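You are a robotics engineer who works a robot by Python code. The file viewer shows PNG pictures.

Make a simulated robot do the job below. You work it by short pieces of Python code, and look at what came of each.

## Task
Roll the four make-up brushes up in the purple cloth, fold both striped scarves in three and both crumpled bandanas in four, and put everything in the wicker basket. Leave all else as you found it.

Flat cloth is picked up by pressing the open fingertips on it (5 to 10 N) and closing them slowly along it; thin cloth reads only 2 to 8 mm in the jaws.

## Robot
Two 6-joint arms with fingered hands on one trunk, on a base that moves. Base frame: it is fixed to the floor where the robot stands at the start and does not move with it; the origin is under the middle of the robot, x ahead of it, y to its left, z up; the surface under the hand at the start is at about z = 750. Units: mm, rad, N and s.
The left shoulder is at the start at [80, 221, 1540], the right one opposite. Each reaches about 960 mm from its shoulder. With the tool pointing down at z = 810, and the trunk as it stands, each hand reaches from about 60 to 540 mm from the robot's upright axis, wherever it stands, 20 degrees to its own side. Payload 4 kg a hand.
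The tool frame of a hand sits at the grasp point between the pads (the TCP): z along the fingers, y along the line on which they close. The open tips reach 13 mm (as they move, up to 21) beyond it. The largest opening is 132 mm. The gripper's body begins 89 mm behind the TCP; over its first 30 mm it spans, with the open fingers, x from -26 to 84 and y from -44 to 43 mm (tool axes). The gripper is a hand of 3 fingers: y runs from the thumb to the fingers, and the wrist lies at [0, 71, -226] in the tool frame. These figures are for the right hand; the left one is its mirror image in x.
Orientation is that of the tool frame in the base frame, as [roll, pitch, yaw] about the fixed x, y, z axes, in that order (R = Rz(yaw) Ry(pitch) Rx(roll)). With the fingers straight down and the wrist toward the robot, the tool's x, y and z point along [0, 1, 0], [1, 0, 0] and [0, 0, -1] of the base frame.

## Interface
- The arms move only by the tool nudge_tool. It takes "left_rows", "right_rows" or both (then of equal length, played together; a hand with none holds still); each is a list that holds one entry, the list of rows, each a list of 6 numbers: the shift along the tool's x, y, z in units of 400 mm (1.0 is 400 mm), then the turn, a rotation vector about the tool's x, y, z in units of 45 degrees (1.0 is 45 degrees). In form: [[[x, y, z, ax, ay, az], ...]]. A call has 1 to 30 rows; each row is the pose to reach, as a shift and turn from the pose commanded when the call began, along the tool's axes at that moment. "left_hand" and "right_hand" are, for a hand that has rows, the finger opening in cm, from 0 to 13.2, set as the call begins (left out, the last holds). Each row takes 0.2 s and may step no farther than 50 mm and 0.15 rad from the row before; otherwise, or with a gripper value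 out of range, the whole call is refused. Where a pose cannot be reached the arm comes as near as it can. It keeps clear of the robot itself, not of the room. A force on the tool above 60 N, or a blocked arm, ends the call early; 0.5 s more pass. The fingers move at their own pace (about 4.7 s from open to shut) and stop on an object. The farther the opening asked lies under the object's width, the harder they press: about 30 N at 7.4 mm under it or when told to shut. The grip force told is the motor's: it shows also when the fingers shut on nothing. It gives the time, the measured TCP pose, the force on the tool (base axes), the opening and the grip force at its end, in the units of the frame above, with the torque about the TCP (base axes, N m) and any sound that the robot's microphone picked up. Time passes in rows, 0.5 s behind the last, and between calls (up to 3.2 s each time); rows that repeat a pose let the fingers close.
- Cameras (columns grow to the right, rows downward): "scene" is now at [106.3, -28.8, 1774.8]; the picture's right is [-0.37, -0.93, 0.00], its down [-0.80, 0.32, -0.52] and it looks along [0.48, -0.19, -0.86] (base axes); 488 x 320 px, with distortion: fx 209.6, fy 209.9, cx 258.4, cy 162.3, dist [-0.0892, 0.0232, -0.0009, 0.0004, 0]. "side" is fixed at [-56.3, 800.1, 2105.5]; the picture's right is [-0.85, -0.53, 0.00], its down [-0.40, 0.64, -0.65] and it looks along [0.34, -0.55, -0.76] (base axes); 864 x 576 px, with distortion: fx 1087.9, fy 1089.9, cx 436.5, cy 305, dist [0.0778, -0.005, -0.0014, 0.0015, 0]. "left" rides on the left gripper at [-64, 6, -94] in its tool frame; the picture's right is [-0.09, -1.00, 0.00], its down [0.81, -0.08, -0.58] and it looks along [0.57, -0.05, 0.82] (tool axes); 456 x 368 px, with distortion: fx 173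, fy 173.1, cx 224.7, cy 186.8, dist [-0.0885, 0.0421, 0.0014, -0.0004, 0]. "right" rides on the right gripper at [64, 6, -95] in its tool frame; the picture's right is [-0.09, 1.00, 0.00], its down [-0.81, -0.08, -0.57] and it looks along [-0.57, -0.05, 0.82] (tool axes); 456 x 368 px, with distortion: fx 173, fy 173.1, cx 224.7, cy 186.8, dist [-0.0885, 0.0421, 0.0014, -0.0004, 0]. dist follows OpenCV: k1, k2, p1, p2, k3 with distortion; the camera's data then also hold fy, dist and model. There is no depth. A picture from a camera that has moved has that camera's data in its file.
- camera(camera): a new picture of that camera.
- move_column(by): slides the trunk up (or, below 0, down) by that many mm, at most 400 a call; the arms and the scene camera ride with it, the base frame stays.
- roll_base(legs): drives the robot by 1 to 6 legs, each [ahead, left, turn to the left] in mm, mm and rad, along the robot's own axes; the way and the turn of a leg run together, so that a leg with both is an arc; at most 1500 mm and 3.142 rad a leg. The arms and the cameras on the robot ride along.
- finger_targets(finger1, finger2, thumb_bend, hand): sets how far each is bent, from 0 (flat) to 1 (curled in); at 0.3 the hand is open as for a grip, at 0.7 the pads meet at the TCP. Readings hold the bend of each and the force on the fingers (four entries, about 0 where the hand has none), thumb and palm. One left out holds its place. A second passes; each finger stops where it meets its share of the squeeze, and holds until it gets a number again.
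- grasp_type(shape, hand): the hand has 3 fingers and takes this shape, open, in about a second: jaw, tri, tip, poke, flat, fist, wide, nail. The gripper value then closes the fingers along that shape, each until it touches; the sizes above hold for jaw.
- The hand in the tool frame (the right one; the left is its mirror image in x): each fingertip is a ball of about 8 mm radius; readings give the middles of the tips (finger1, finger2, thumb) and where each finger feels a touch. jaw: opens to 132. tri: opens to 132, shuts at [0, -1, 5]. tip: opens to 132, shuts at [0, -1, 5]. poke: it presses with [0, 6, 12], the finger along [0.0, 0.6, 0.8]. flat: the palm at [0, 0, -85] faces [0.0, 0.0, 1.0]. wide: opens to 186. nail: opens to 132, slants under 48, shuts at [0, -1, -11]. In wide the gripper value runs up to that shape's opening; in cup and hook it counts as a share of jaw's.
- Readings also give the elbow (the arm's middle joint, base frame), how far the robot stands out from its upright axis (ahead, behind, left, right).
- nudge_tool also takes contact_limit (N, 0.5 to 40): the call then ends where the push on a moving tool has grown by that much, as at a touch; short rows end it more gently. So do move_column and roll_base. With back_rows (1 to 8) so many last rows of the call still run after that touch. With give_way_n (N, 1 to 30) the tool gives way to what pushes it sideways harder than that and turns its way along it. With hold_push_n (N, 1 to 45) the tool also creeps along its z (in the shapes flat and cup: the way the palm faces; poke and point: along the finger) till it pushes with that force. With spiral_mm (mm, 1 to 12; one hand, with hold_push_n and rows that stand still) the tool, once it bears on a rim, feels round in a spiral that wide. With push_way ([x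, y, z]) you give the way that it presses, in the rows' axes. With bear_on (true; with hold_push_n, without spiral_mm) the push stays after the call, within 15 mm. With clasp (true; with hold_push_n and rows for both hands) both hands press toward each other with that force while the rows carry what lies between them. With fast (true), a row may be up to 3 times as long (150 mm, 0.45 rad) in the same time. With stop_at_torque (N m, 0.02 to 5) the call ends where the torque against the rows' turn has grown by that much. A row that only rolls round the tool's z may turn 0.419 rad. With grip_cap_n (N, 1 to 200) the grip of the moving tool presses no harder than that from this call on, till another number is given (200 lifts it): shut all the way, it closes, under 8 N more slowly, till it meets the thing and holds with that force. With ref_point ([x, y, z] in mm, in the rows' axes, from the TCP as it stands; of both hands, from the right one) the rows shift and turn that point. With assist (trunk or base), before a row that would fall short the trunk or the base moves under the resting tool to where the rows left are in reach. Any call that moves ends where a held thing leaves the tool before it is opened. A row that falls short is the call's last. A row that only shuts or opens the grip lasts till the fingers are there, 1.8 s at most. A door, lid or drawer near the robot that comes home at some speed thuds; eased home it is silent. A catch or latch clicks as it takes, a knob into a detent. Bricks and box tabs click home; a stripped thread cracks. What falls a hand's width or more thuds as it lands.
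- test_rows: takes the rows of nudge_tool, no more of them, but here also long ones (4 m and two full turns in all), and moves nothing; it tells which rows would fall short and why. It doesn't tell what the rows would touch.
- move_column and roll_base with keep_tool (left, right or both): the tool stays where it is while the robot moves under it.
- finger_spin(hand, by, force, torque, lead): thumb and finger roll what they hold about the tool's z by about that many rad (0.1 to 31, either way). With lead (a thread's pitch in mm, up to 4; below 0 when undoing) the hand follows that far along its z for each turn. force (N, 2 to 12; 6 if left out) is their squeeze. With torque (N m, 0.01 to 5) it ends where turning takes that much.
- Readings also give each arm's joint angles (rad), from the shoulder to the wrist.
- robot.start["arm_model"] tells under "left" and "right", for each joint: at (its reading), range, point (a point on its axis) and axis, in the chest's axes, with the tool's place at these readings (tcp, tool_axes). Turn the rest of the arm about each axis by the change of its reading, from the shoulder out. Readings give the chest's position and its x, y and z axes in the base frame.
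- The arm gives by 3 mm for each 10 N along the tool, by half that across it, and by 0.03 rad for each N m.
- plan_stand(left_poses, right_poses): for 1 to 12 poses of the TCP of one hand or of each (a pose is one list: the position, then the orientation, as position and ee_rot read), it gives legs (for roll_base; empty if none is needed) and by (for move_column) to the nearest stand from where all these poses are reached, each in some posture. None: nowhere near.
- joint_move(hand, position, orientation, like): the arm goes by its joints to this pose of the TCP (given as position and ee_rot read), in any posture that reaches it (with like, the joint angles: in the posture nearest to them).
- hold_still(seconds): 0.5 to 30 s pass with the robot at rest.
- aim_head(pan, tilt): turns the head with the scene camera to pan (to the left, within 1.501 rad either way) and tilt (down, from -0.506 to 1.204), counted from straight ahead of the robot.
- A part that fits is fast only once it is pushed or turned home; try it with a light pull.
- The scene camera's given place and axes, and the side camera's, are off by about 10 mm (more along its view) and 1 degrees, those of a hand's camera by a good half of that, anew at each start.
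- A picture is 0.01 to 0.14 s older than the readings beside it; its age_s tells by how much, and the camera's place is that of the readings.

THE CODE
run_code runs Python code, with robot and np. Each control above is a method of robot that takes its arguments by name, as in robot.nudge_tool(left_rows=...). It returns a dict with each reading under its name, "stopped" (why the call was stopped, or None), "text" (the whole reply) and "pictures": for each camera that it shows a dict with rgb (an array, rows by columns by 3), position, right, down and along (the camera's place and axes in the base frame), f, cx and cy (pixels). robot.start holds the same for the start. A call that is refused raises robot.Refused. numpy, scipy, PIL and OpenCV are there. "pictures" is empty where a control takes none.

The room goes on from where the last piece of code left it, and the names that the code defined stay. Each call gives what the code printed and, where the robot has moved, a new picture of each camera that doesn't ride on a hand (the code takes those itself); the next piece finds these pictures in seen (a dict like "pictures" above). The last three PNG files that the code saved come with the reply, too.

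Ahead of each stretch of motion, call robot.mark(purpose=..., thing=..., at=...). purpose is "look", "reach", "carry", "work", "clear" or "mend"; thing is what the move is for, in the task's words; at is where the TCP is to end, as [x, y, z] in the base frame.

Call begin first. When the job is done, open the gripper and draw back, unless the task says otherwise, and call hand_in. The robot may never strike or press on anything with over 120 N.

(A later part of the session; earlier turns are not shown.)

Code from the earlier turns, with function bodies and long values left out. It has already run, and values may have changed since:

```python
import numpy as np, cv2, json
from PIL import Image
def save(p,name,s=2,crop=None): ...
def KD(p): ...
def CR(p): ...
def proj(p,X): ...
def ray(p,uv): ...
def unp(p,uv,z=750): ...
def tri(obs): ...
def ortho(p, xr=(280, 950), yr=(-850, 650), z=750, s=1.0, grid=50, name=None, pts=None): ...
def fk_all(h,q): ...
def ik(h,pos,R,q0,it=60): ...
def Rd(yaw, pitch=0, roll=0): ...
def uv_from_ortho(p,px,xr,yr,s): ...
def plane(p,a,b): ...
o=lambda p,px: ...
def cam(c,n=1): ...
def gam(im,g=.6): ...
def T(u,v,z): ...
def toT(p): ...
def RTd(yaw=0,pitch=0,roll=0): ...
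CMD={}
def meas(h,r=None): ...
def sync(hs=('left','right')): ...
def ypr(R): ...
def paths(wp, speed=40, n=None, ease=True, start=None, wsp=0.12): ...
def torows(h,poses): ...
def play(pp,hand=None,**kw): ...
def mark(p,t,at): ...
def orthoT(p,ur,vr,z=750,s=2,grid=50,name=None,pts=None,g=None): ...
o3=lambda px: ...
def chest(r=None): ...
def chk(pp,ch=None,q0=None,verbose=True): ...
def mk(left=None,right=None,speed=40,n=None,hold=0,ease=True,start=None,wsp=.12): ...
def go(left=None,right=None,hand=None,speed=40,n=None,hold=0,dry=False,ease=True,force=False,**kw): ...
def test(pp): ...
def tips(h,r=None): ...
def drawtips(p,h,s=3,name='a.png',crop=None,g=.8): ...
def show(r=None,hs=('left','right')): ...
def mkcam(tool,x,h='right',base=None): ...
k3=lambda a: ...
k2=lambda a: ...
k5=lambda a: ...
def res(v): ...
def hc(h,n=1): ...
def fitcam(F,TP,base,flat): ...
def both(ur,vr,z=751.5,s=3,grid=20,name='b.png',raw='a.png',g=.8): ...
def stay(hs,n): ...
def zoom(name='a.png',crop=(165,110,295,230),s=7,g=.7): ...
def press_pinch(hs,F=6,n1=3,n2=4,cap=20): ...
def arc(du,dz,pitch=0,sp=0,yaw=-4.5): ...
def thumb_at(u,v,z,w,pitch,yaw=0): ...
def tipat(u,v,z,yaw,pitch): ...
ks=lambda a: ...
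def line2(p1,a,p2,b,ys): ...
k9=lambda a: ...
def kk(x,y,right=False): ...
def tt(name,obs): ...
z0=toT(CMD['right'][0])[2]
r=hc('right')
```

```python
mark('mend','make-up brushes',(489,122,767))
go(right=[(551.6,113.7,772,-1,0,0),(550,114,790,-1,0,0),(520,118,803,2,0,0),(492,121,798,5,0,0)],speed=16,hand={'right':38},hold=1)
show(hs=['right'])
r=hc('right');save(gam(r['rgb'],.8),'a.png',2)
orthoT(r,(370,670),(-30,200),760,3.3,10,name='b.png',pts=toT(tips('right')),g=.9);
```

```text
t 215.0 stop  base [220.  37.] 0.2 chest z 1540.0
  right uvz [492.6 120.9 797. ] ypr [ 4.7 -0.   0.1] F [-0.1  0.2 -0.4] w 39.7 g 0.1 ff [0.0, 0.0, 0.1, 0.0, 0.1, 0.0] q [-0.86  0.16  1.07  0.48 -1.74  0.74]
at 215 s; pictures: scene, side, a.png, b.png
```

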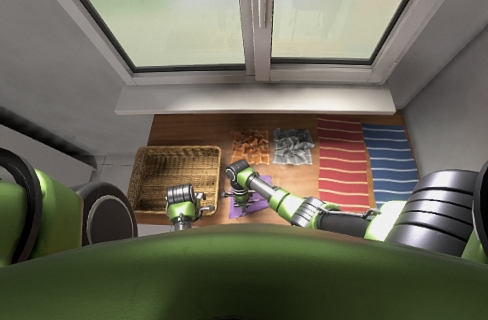

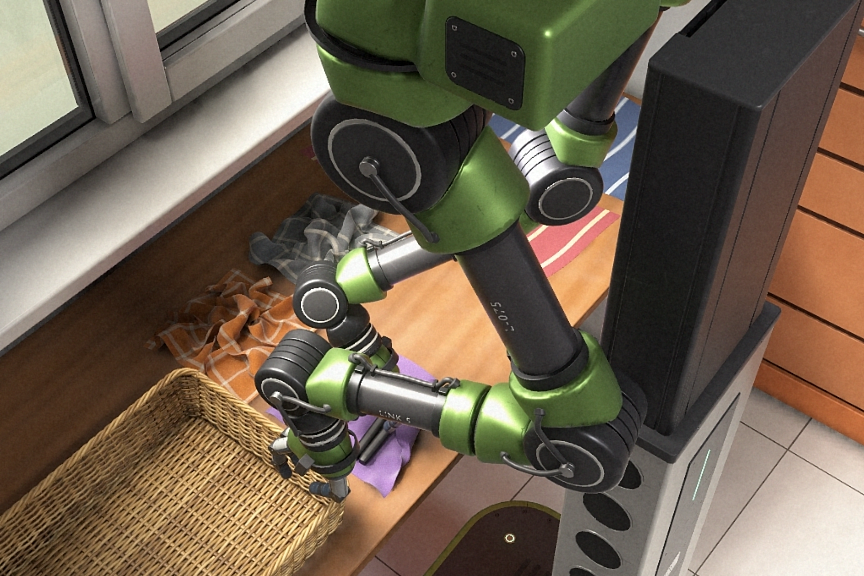

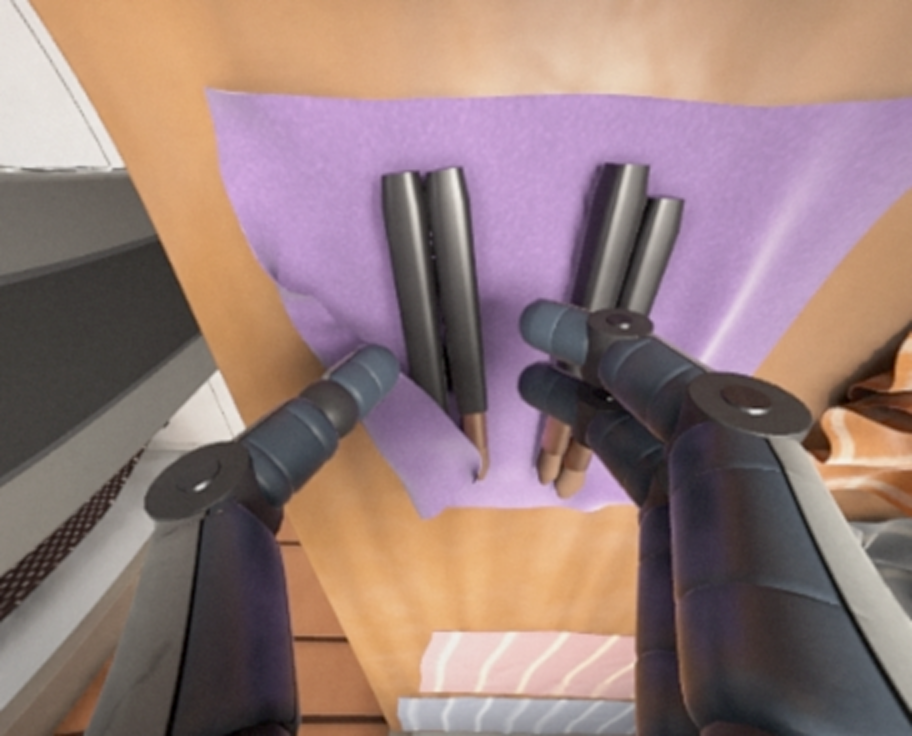

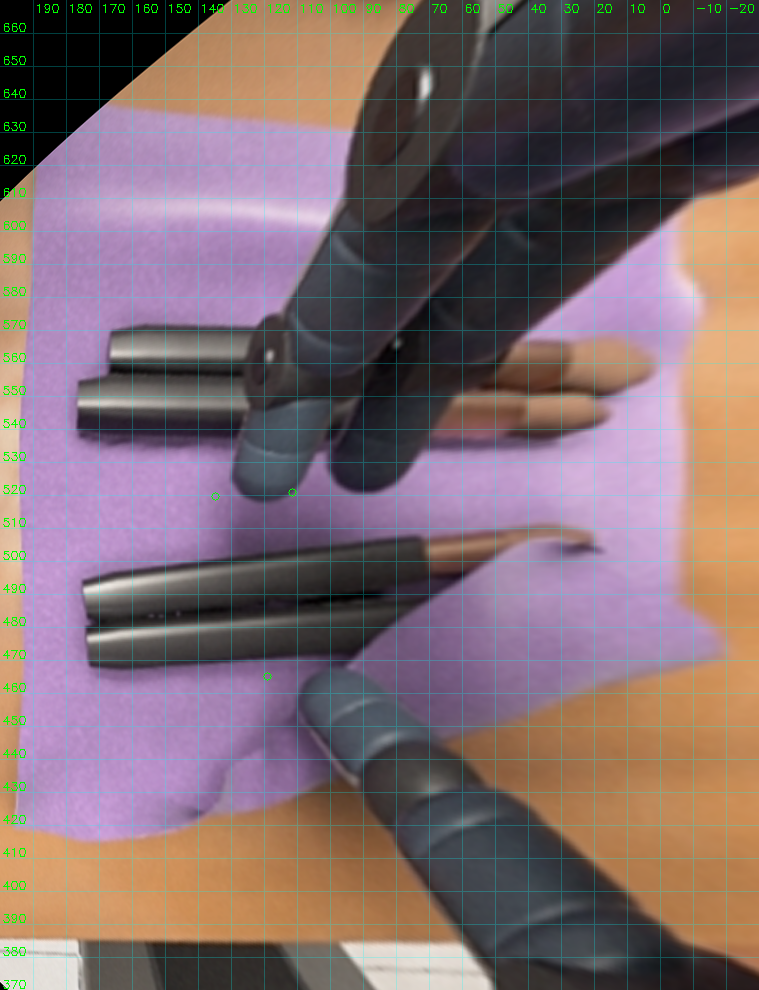

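```python
go(right=[(488,123,782,4.5,0,0),(487,123,766,4,0,0)],speed=10)
play(stay(['right'],4),hand={'right':20},grip_cap_n=9)
show(hs=['right'])
mark('mend','purple cloth',(425,100,779))
go(right=[(484,123,778,4,0,0),(470,119,788,4,2,0),(448,111,787,4,4,0),(428,102,780,3,6,0)],speed=11)
show(hs=['right'])
r=hc('right');save(gam(r['rgb'],.8),'a.png',2)
orthoT(r,(370,670),(-50,200),756,3.3,10,name='b.png',pts=toT(tips('right')),g=.9);
```

```text
t 222.2 stop  base [220.  37.] 0.2 chest z 1540.0
  right uvz [487.  123.2 765.1] ypr [ 4.1 -0.1 -0. ] F [-0.6 -0.6  0.2] w 27.1 g 9.1 ff [3.8, 3.8, 0.0, 0.1, 7.6, 0.0] q [-0.87  0.21  0.88  0.48 -1.62  0.7 ]
  extra {'left_mean force': [-1.46, -0.08, 1.1], 'right_mean force': [-0.66, -0.24, 0.37], 'right_touch': [[12.2, 15.0, 6.2], [-11.6, 15.5, 5.6], [-0.2, -15.2, 3.9]]}
t 224.5 stop  base [220.  37.] 0.2 chest z 1540.0
  right uvz [428.3 101.9 778.6] ypr [3.  5.8 0.1] F [ 0.2 -0.1  0.1] w 26.9 g 9.1 ff [3.9, 3.7, 0.0, 0.0, 7.6, 0.1] q [-1.02 -0.03  1.24  0.48 -1.58  0.89]
  extra {'right_touch': [[11.9, 15.3, 5.9], [-10.8, 15.2, 6.7], [-0.3, -15.1, 4.6]]}
at 225 s; pictures: scene, side, a.png, b.png
```

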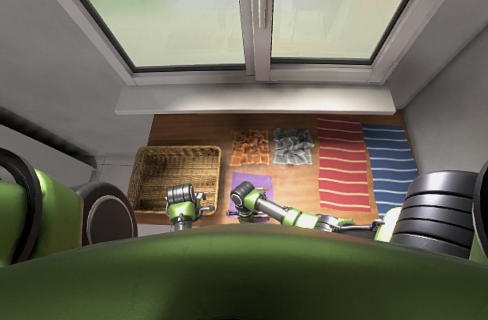

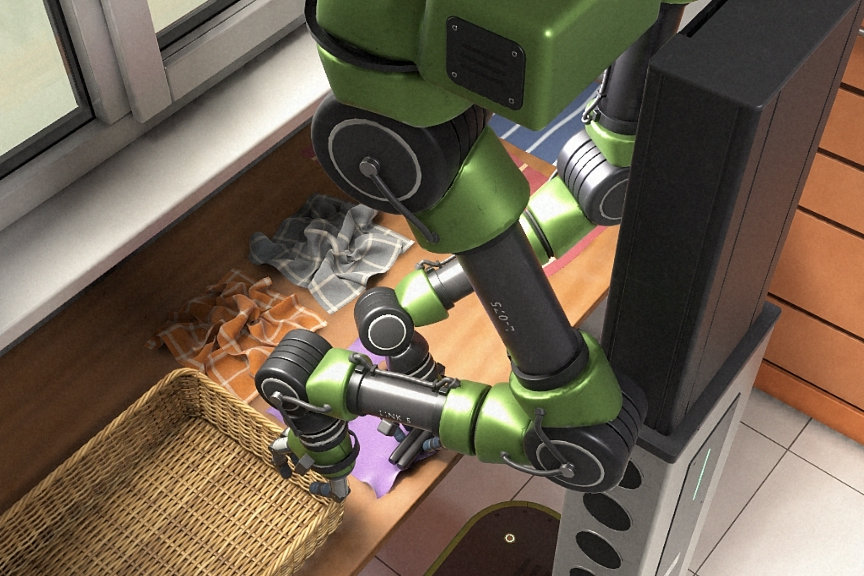

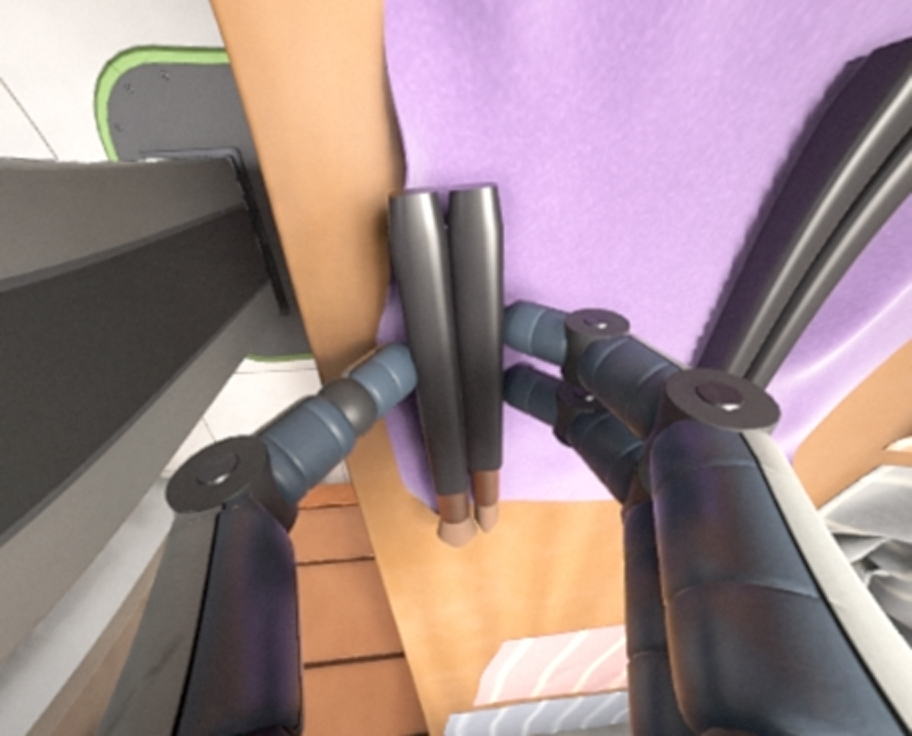

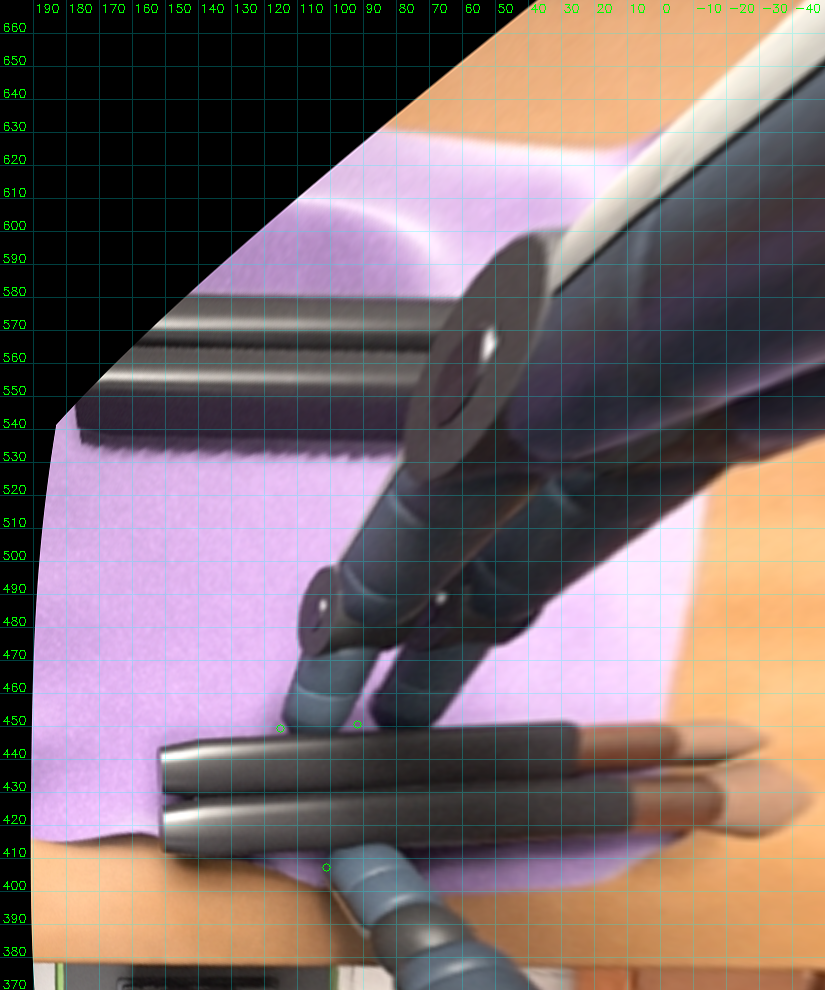

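```python
mark('mend','make-up brushes',(553,122,781))
go(right=[(427,102,795,3,6,0),(460,110,810,1,4,0),(520,119,808,-1,1,0),(552.5,122,790,-1,0,0)],speed=22,hold=1)
show(hs=['right'])
r=hc('right');save(gam(r['rgb'],.8),'a.png',2)
Image.fromarray(np.hstack([orthoT(r,(380,670),(-30,210),752,3,10,g=.9),orthoT(r,(500,610),(-10,200),764,3*290/110,10,g=.9)[:870,:900]])).save('b.png')
```

```text
t 227.0 stop  base [220.  37.] 0.2 chest z 1540.0
  right uvz [552.5 121.7 788.8] ypr [-1.  -0.1  0.2] F [-0.5  0.3 -0.5] w 26.9 g 9.0 ff [3.9, 3.7, 0.0, 0.0, 7.6, 0.1] q [-0.75  0.3   0.84  0.47 -1.67  0.69]
  extra {'right_touch': [[12.5, 15.7, 6.2], [-11.2, 14.8, 6.9], [0.2, -15.9, 3.9]]}
at 227 s; pictures: scene, side, a.png, b.png
```

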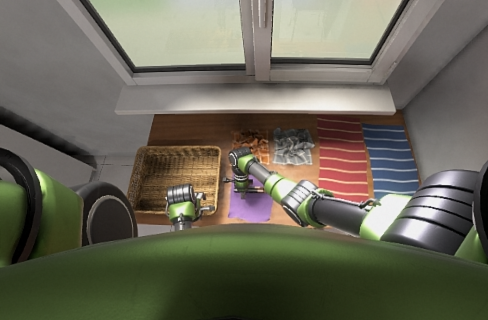

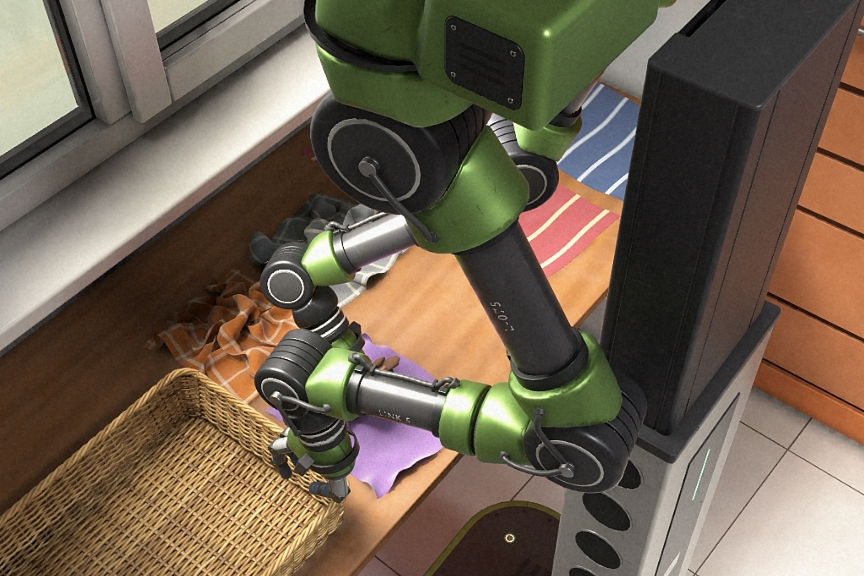

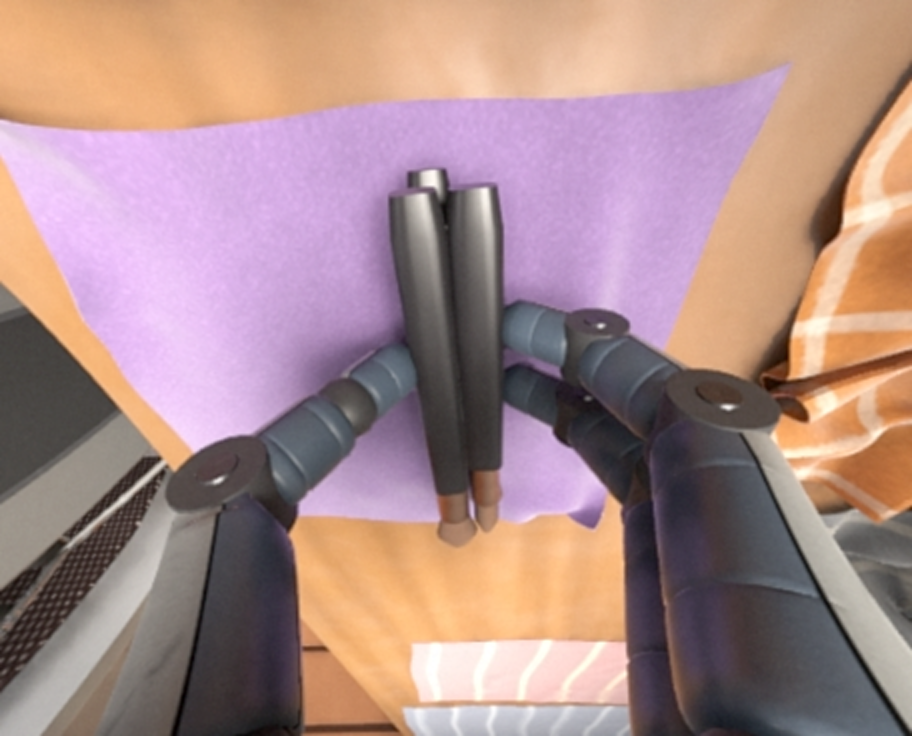

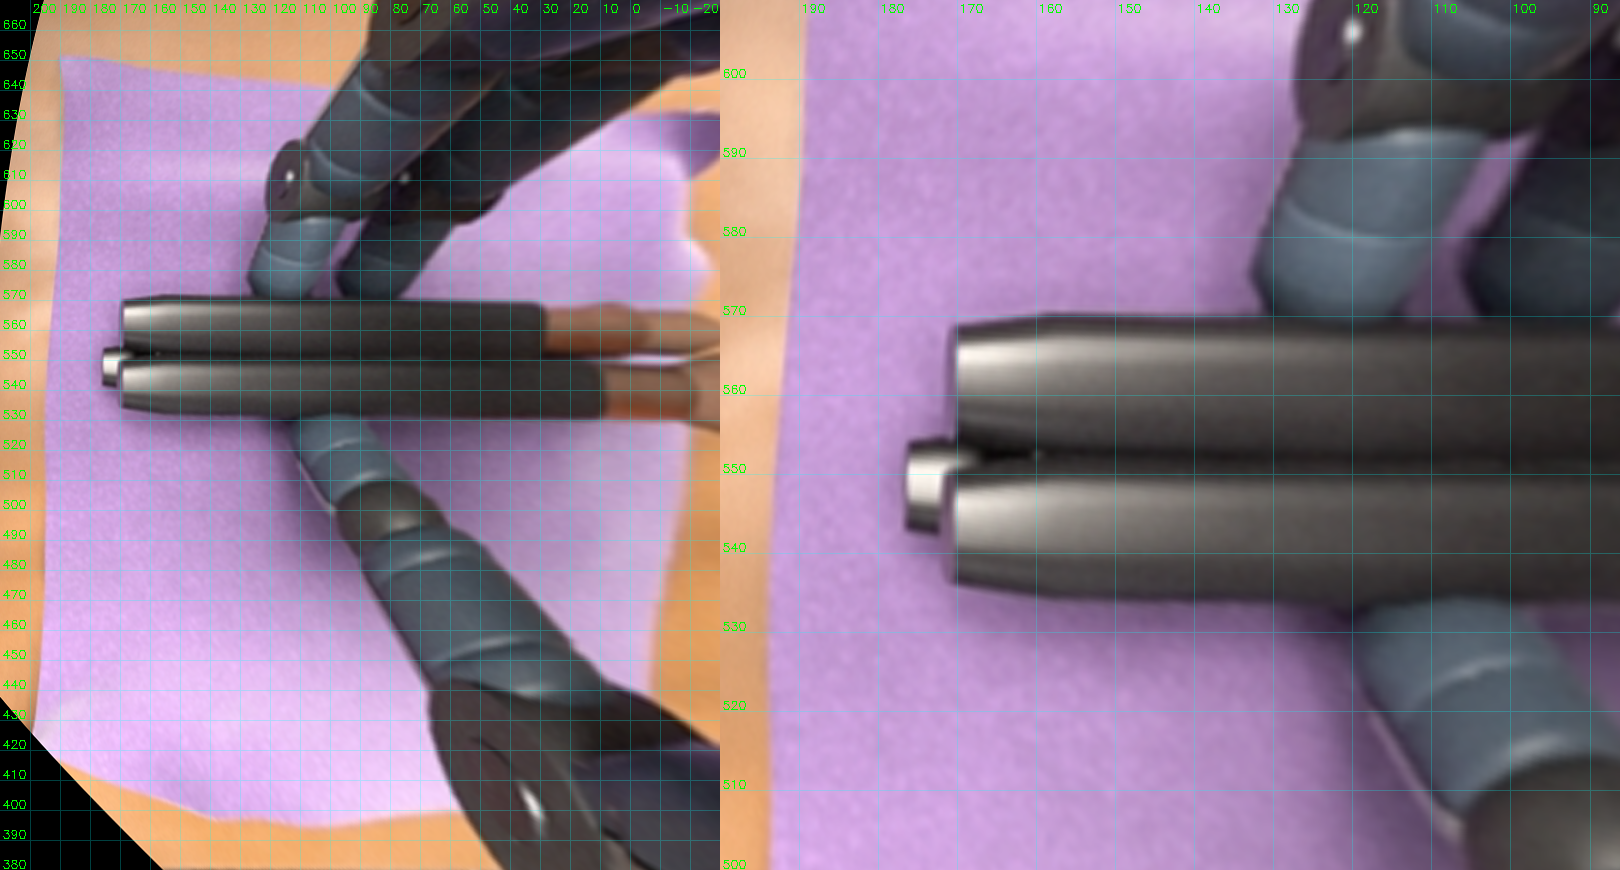

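```python
go(right=[(554,122,780.8,-1.6,0,0)],n=4,hold=1)
show(hs=['right'])
r=hc('right');save(gam(r['rgb'],.8),'a.png',2)
```

```text
t 230.3 stop  base [220.  37.] 0.2 chest z 1540.0
  right uvz [554.6 121.6 779.7] ypr [-1.4 -0.1  0.1] F [-0.6 -0.1  1.7] w 26.9 g 9.3 ff [3.8, 4.0, 0.1, 0.0, 8.0, 0.0] q [-0.74  0.33  0.77  0.47 -1.62  0.67]
  extra {'right_touch': [[11.9, 14.6, 4.6], [-11.6, 14.7, 6.0], [0.4, -15.3, 4.0]]}
at 230 s; pictures: scene, side, a.png
```

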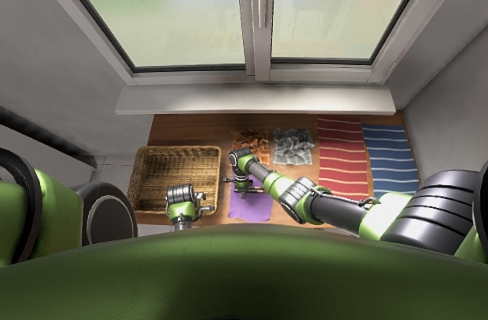

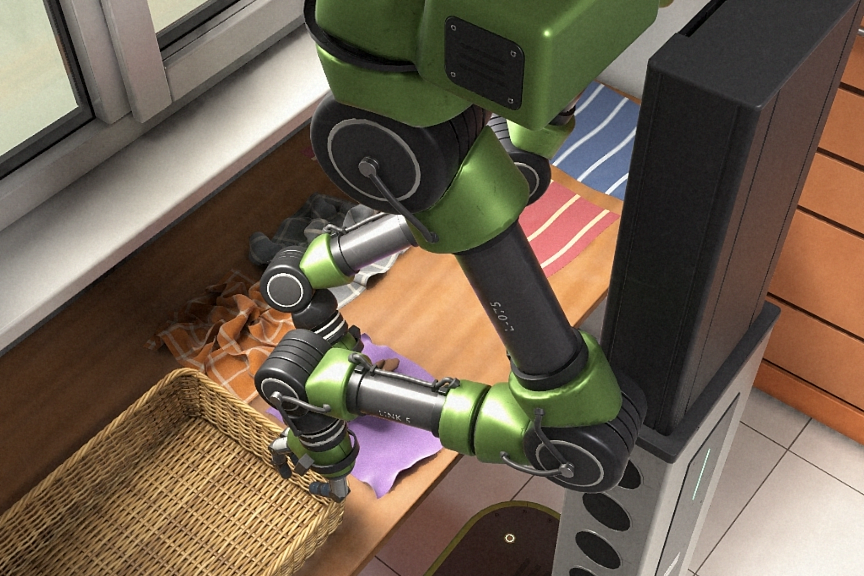

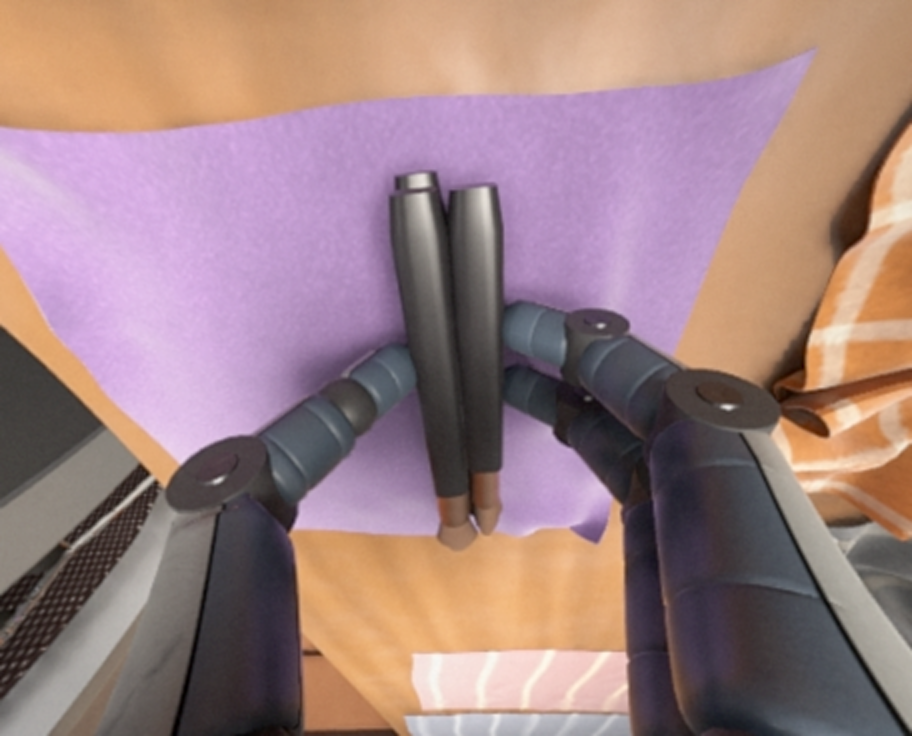

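```python
play(stay(['right'],3),hand={'right':40})
mark('reach','purple cloth',(620,0,800))
go(right=[(554,122,795,-1.6,0,0),(562,110,816,-2,2,0),(590,55,822,-3,3,0),(612,2,815,-4,3,0)],left=[(475,290,892,0,22,0),(510,275,890,-1,20,0),(570,225,872,-3,14,0),(615,195,840,-4,8,0)],speed=30)
go(right=[(618,0,797,-4,1,0)],left=[(633,184,797,-5,1,0)],speed=20,hand={'left':22,'right':22},hold=2)
show()
both((500,690),((90,220),(-40,90)),z=753,s=4,grid=10)
```

```text
t 237.9 stop  base [220.  37.] 0.2 chest z 1540.0
  left uvz [633.5 183.3 797.8] ypr [-5.   1.2  0. ] F [-0.2  0.5 -0.2] w 22.3 g 0.1 ff [0.0, 0.1, 0.0, 0.0, 0.1, 0.0] q [-0.21  0.16  1.07  0.08 -1.9   0.12]
  right uvz [ 6.182e+02 -5.000e-01  7.952e+02] ypr [-4.   1.2 -0.1] F [-0.7 -0.2  0.3] w 21.0 g 0.1 ff [0.1, 0.0, 0.0, 0.0, 0.1, 0.1] q [-0.43  0.21  1.    0.32 -1.8   0.48]
  extra {'left_mean force': [-0.59, 0.06, -0.34], 'right_mean force': [-0.76, 0.0, 0.29]}
at 238 s; pictures: scene, side, a.png, b.png
```

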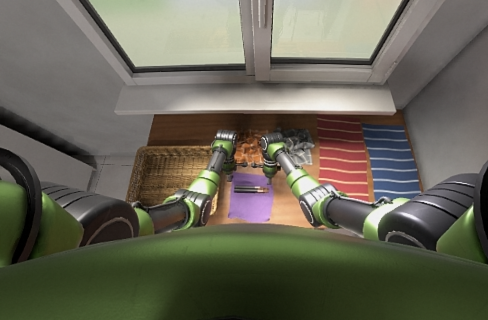

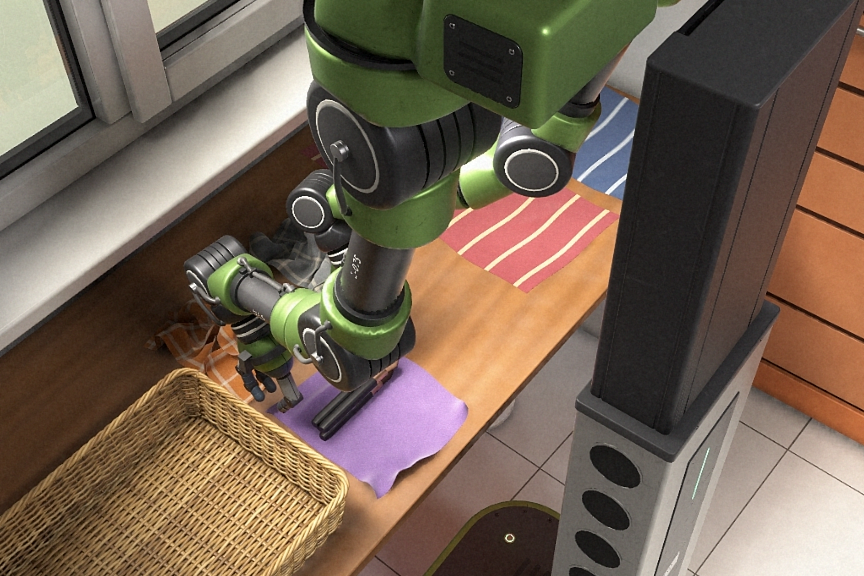

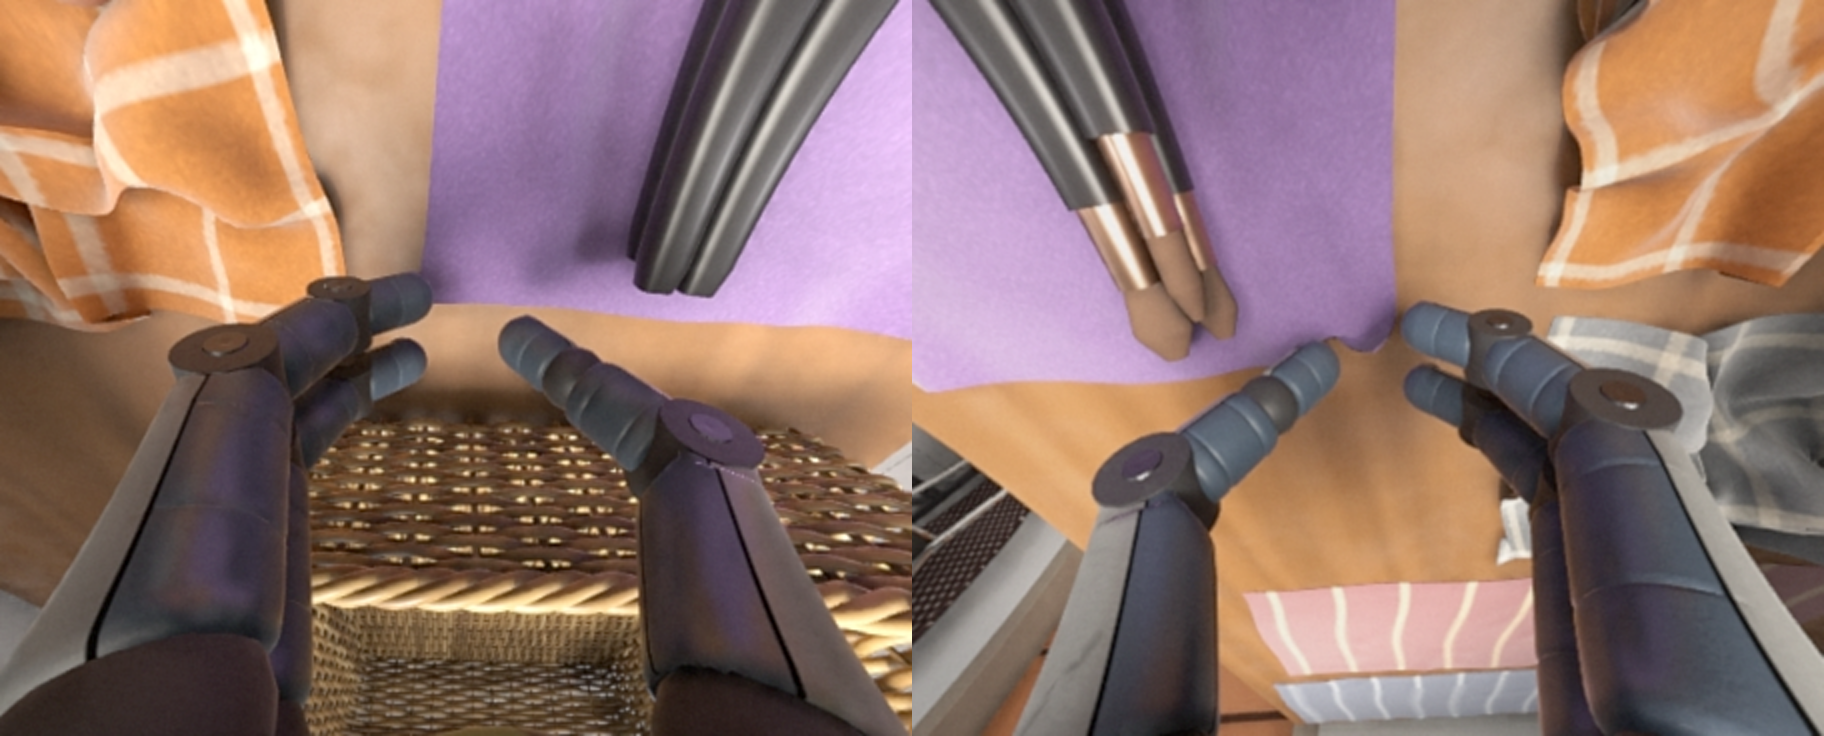

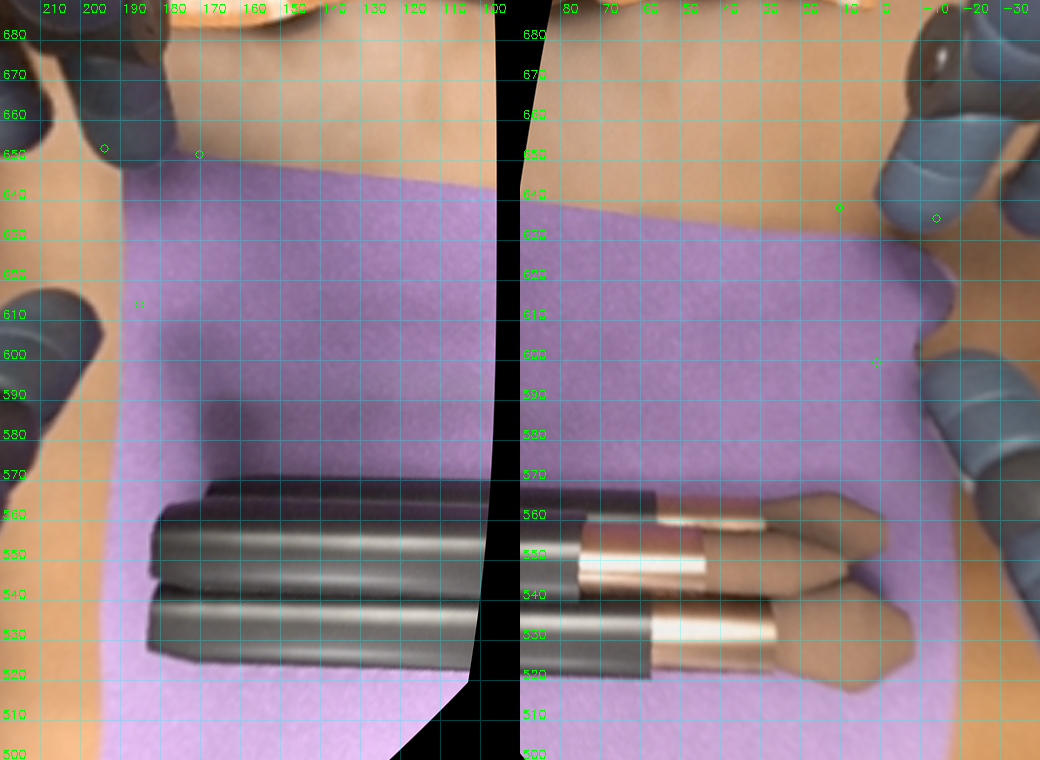

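```python
def press_pinch2(hs,F=7,n1=3,n2=5,cap=20,shift=(0,0,0),dw=4):
    play(stay(hs,n1),hold_push_n=F)
    pp={}
    for h in hs:
        s=shift[h] if isinstance(shift,dict) else shift
        p,R=CMD[h];d=T(*s)
        pp[h]=[(p+d*min(1,(i+1)/dw),R) for i in range(n2)]
    r=play(pp,hand={h:0 for h in hs},hold_push_n=F,grip_cap_n=cap)
    for h in hs:
        p,R=CMD[h];CMD[h]=(p+R[:,2]*0.3*max(0,r[h+'_contact_force'][2]),R)
    show(hs=hs)
print(T(0,0,0),T(10,0,0))
mark('reach','purple cloth',(644,177,766))
go(left=[(642,179,780,-6,0,0),(644,177,767,-6,0,0)],right=[(622,-1,780,-4,0,0),(623,-2,766.5,-4,0,0)],speed=11)
press_pinch2(['left','right'],F=7,shift=(-11,1,0),dw=3)
both((500,690),((90,220),(-40,90)),z=753,s=4,grid=10)
```

```text
[0. 0. 0.] [ 9.95329043 -0.96540647  0.        ]
t 242.0 stop  base [220.  37.] 0.2 chest z 1539.8
  left uvz [633.7 177.3 762.8] ypr [-6.   0.1 -0. ] F [-0.7 -0.3  0.6] w 3.6 g 19.5 ff [0.0, 0.0, 0.1, 0.0, 0.0, 0.1] q [-0.22  0.26  0.82  0.08 -1.76  0.1 ]
  right uvz [613.6  -0.9 764.2] ypr [-4.   0.1  0.4] F [-0.  -0.8  7.9] w 0.0 g 19.6 ff [0.1, 0.0, 0.1, 0.0, 0.1, 0.0] q [-0.43  0.28  0.79  0.32 -1.69  0.43]
  extra {'left_mean force': [1.4, -0.71, 5.72], 'right_mean force': [-0.81, -0.53, 7.31]}
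at 242 s; pictures: scene, side, a.png, b.png
```

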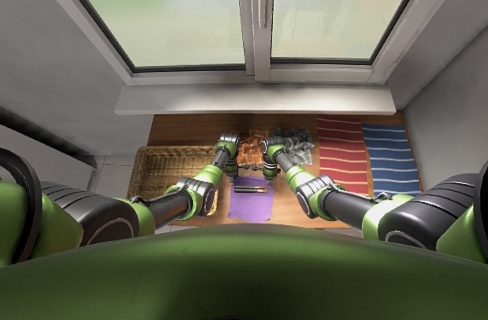

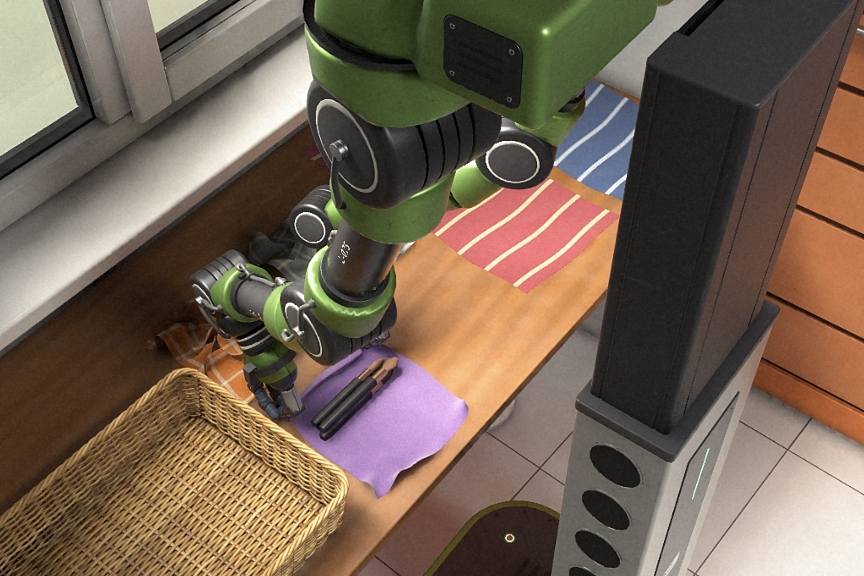

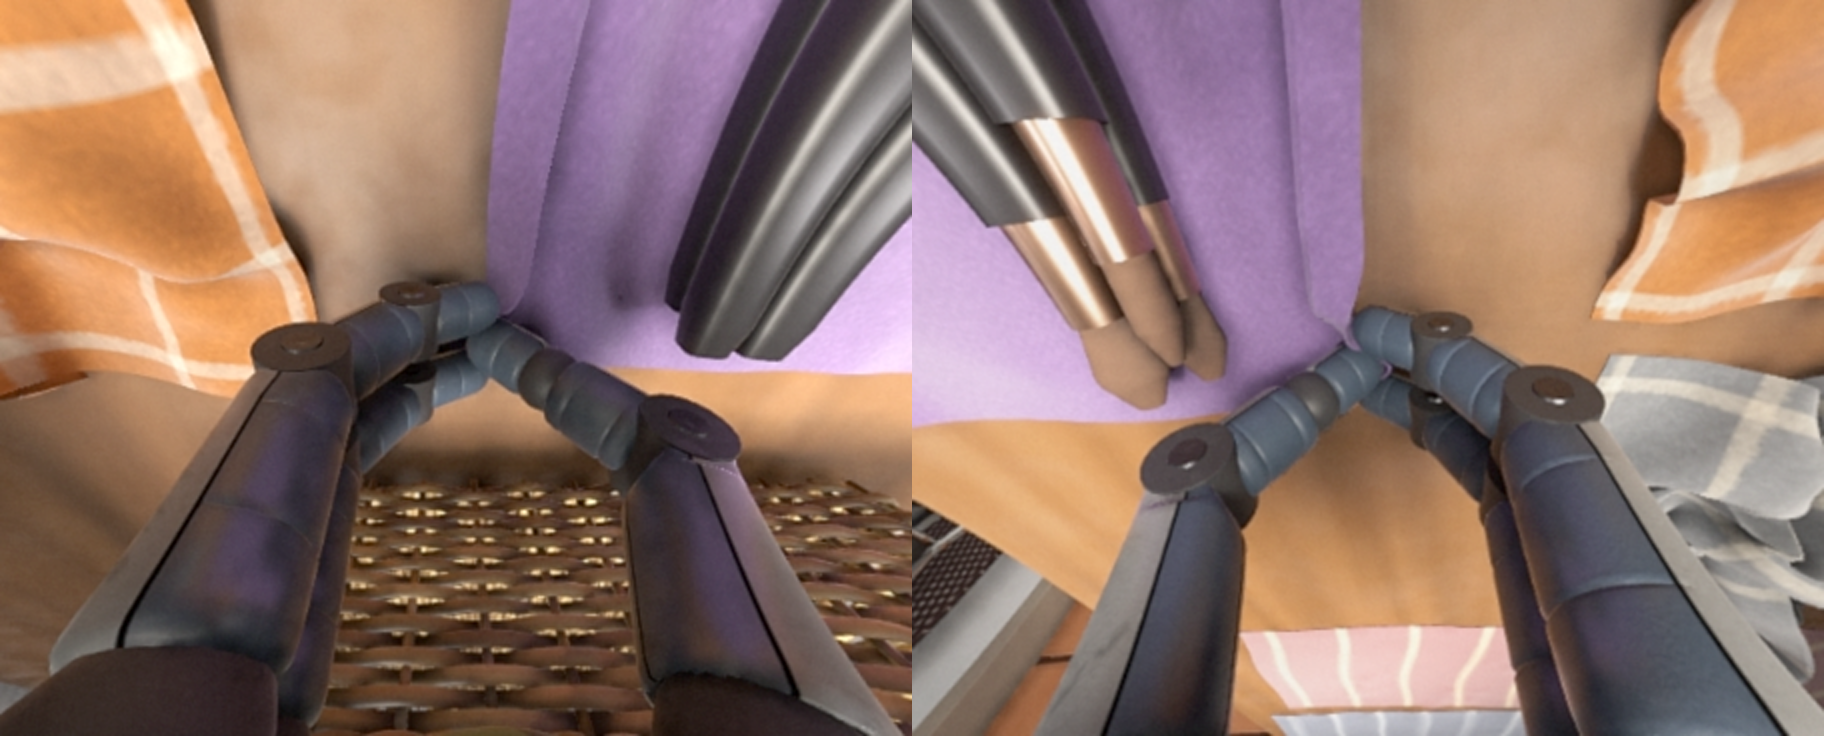

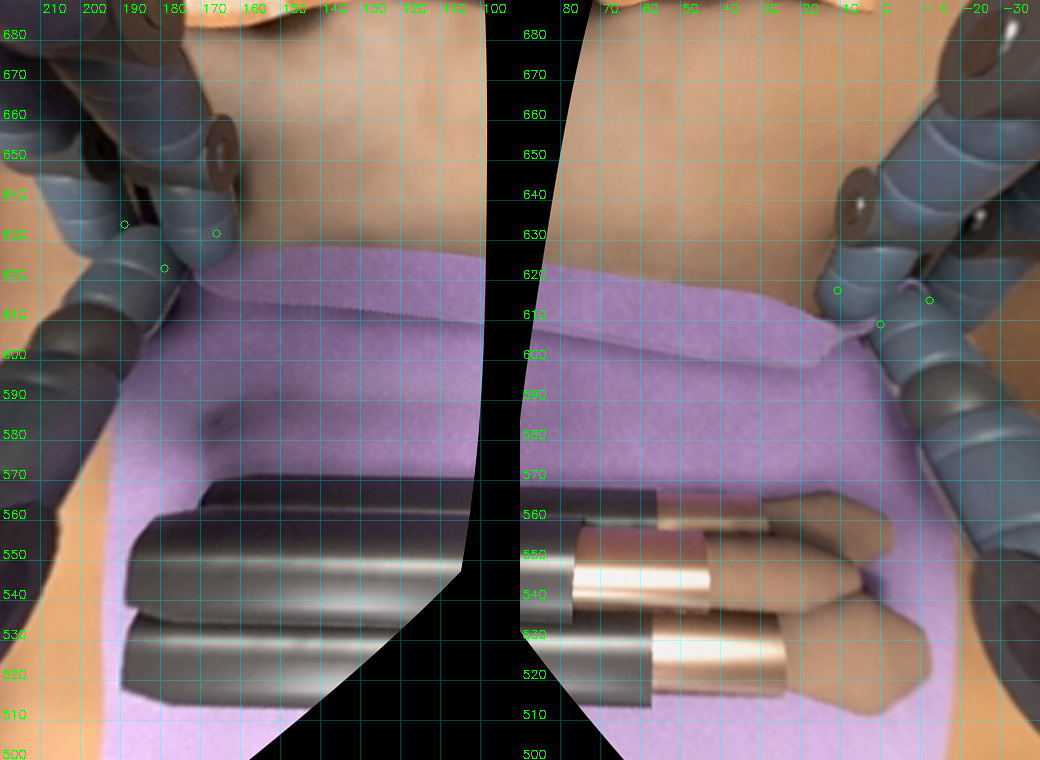

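```python
mark('work','purple cloth',(550,177,800))
FL=[(621,772),(604,794),(583,806),(563,805)]
FR=[(609,770),(595,790),(577,801),(561,801)]
PP=[2,6,11,16]
go(left=[tipat(u+5,177,z+8,-4,p) for (u,z),p in zip(FL,PP)],right=[tipat(u+1,-0.5,z+8,-3,p) for (u,z),p in zip(FR,PP)],speed=10)
show()
both((480,640),((90,220),(-40,90)),z=783,s=4,grid=10)
sd=cam('side',4);save(sd['rgb'],'c.png',6,crop=(250,310,480,500))
```

```text
t 245.0 stop  base [220.  37.] 0.2 chest z 1539.9
  left uvz [566.3 176.8 817.8] ypr [-4.1 16.1  0.1] F [-0.4  0.1  1. ] w 1.9 g 20.0 ff [0.0, 0.0, 0.0, 0.1, 0.1, 0.0] q [-0.32 -0.21  1.56  0.08 -1.76  0.25]
  right uvz [559.4  -1.1 814.7] ypr [-3.  16.  -0.4] F [0.4 1.2 1.5] w 0.0 g 19.4 ff [0.0, 0.0, 0.0, 0.0, 0.0, 0.1] q [-0.59 -0.12  1.47  0.26 -1.68  0.63]
at 247 s; pictures: scene, side, a.png, b.png, c.png
```

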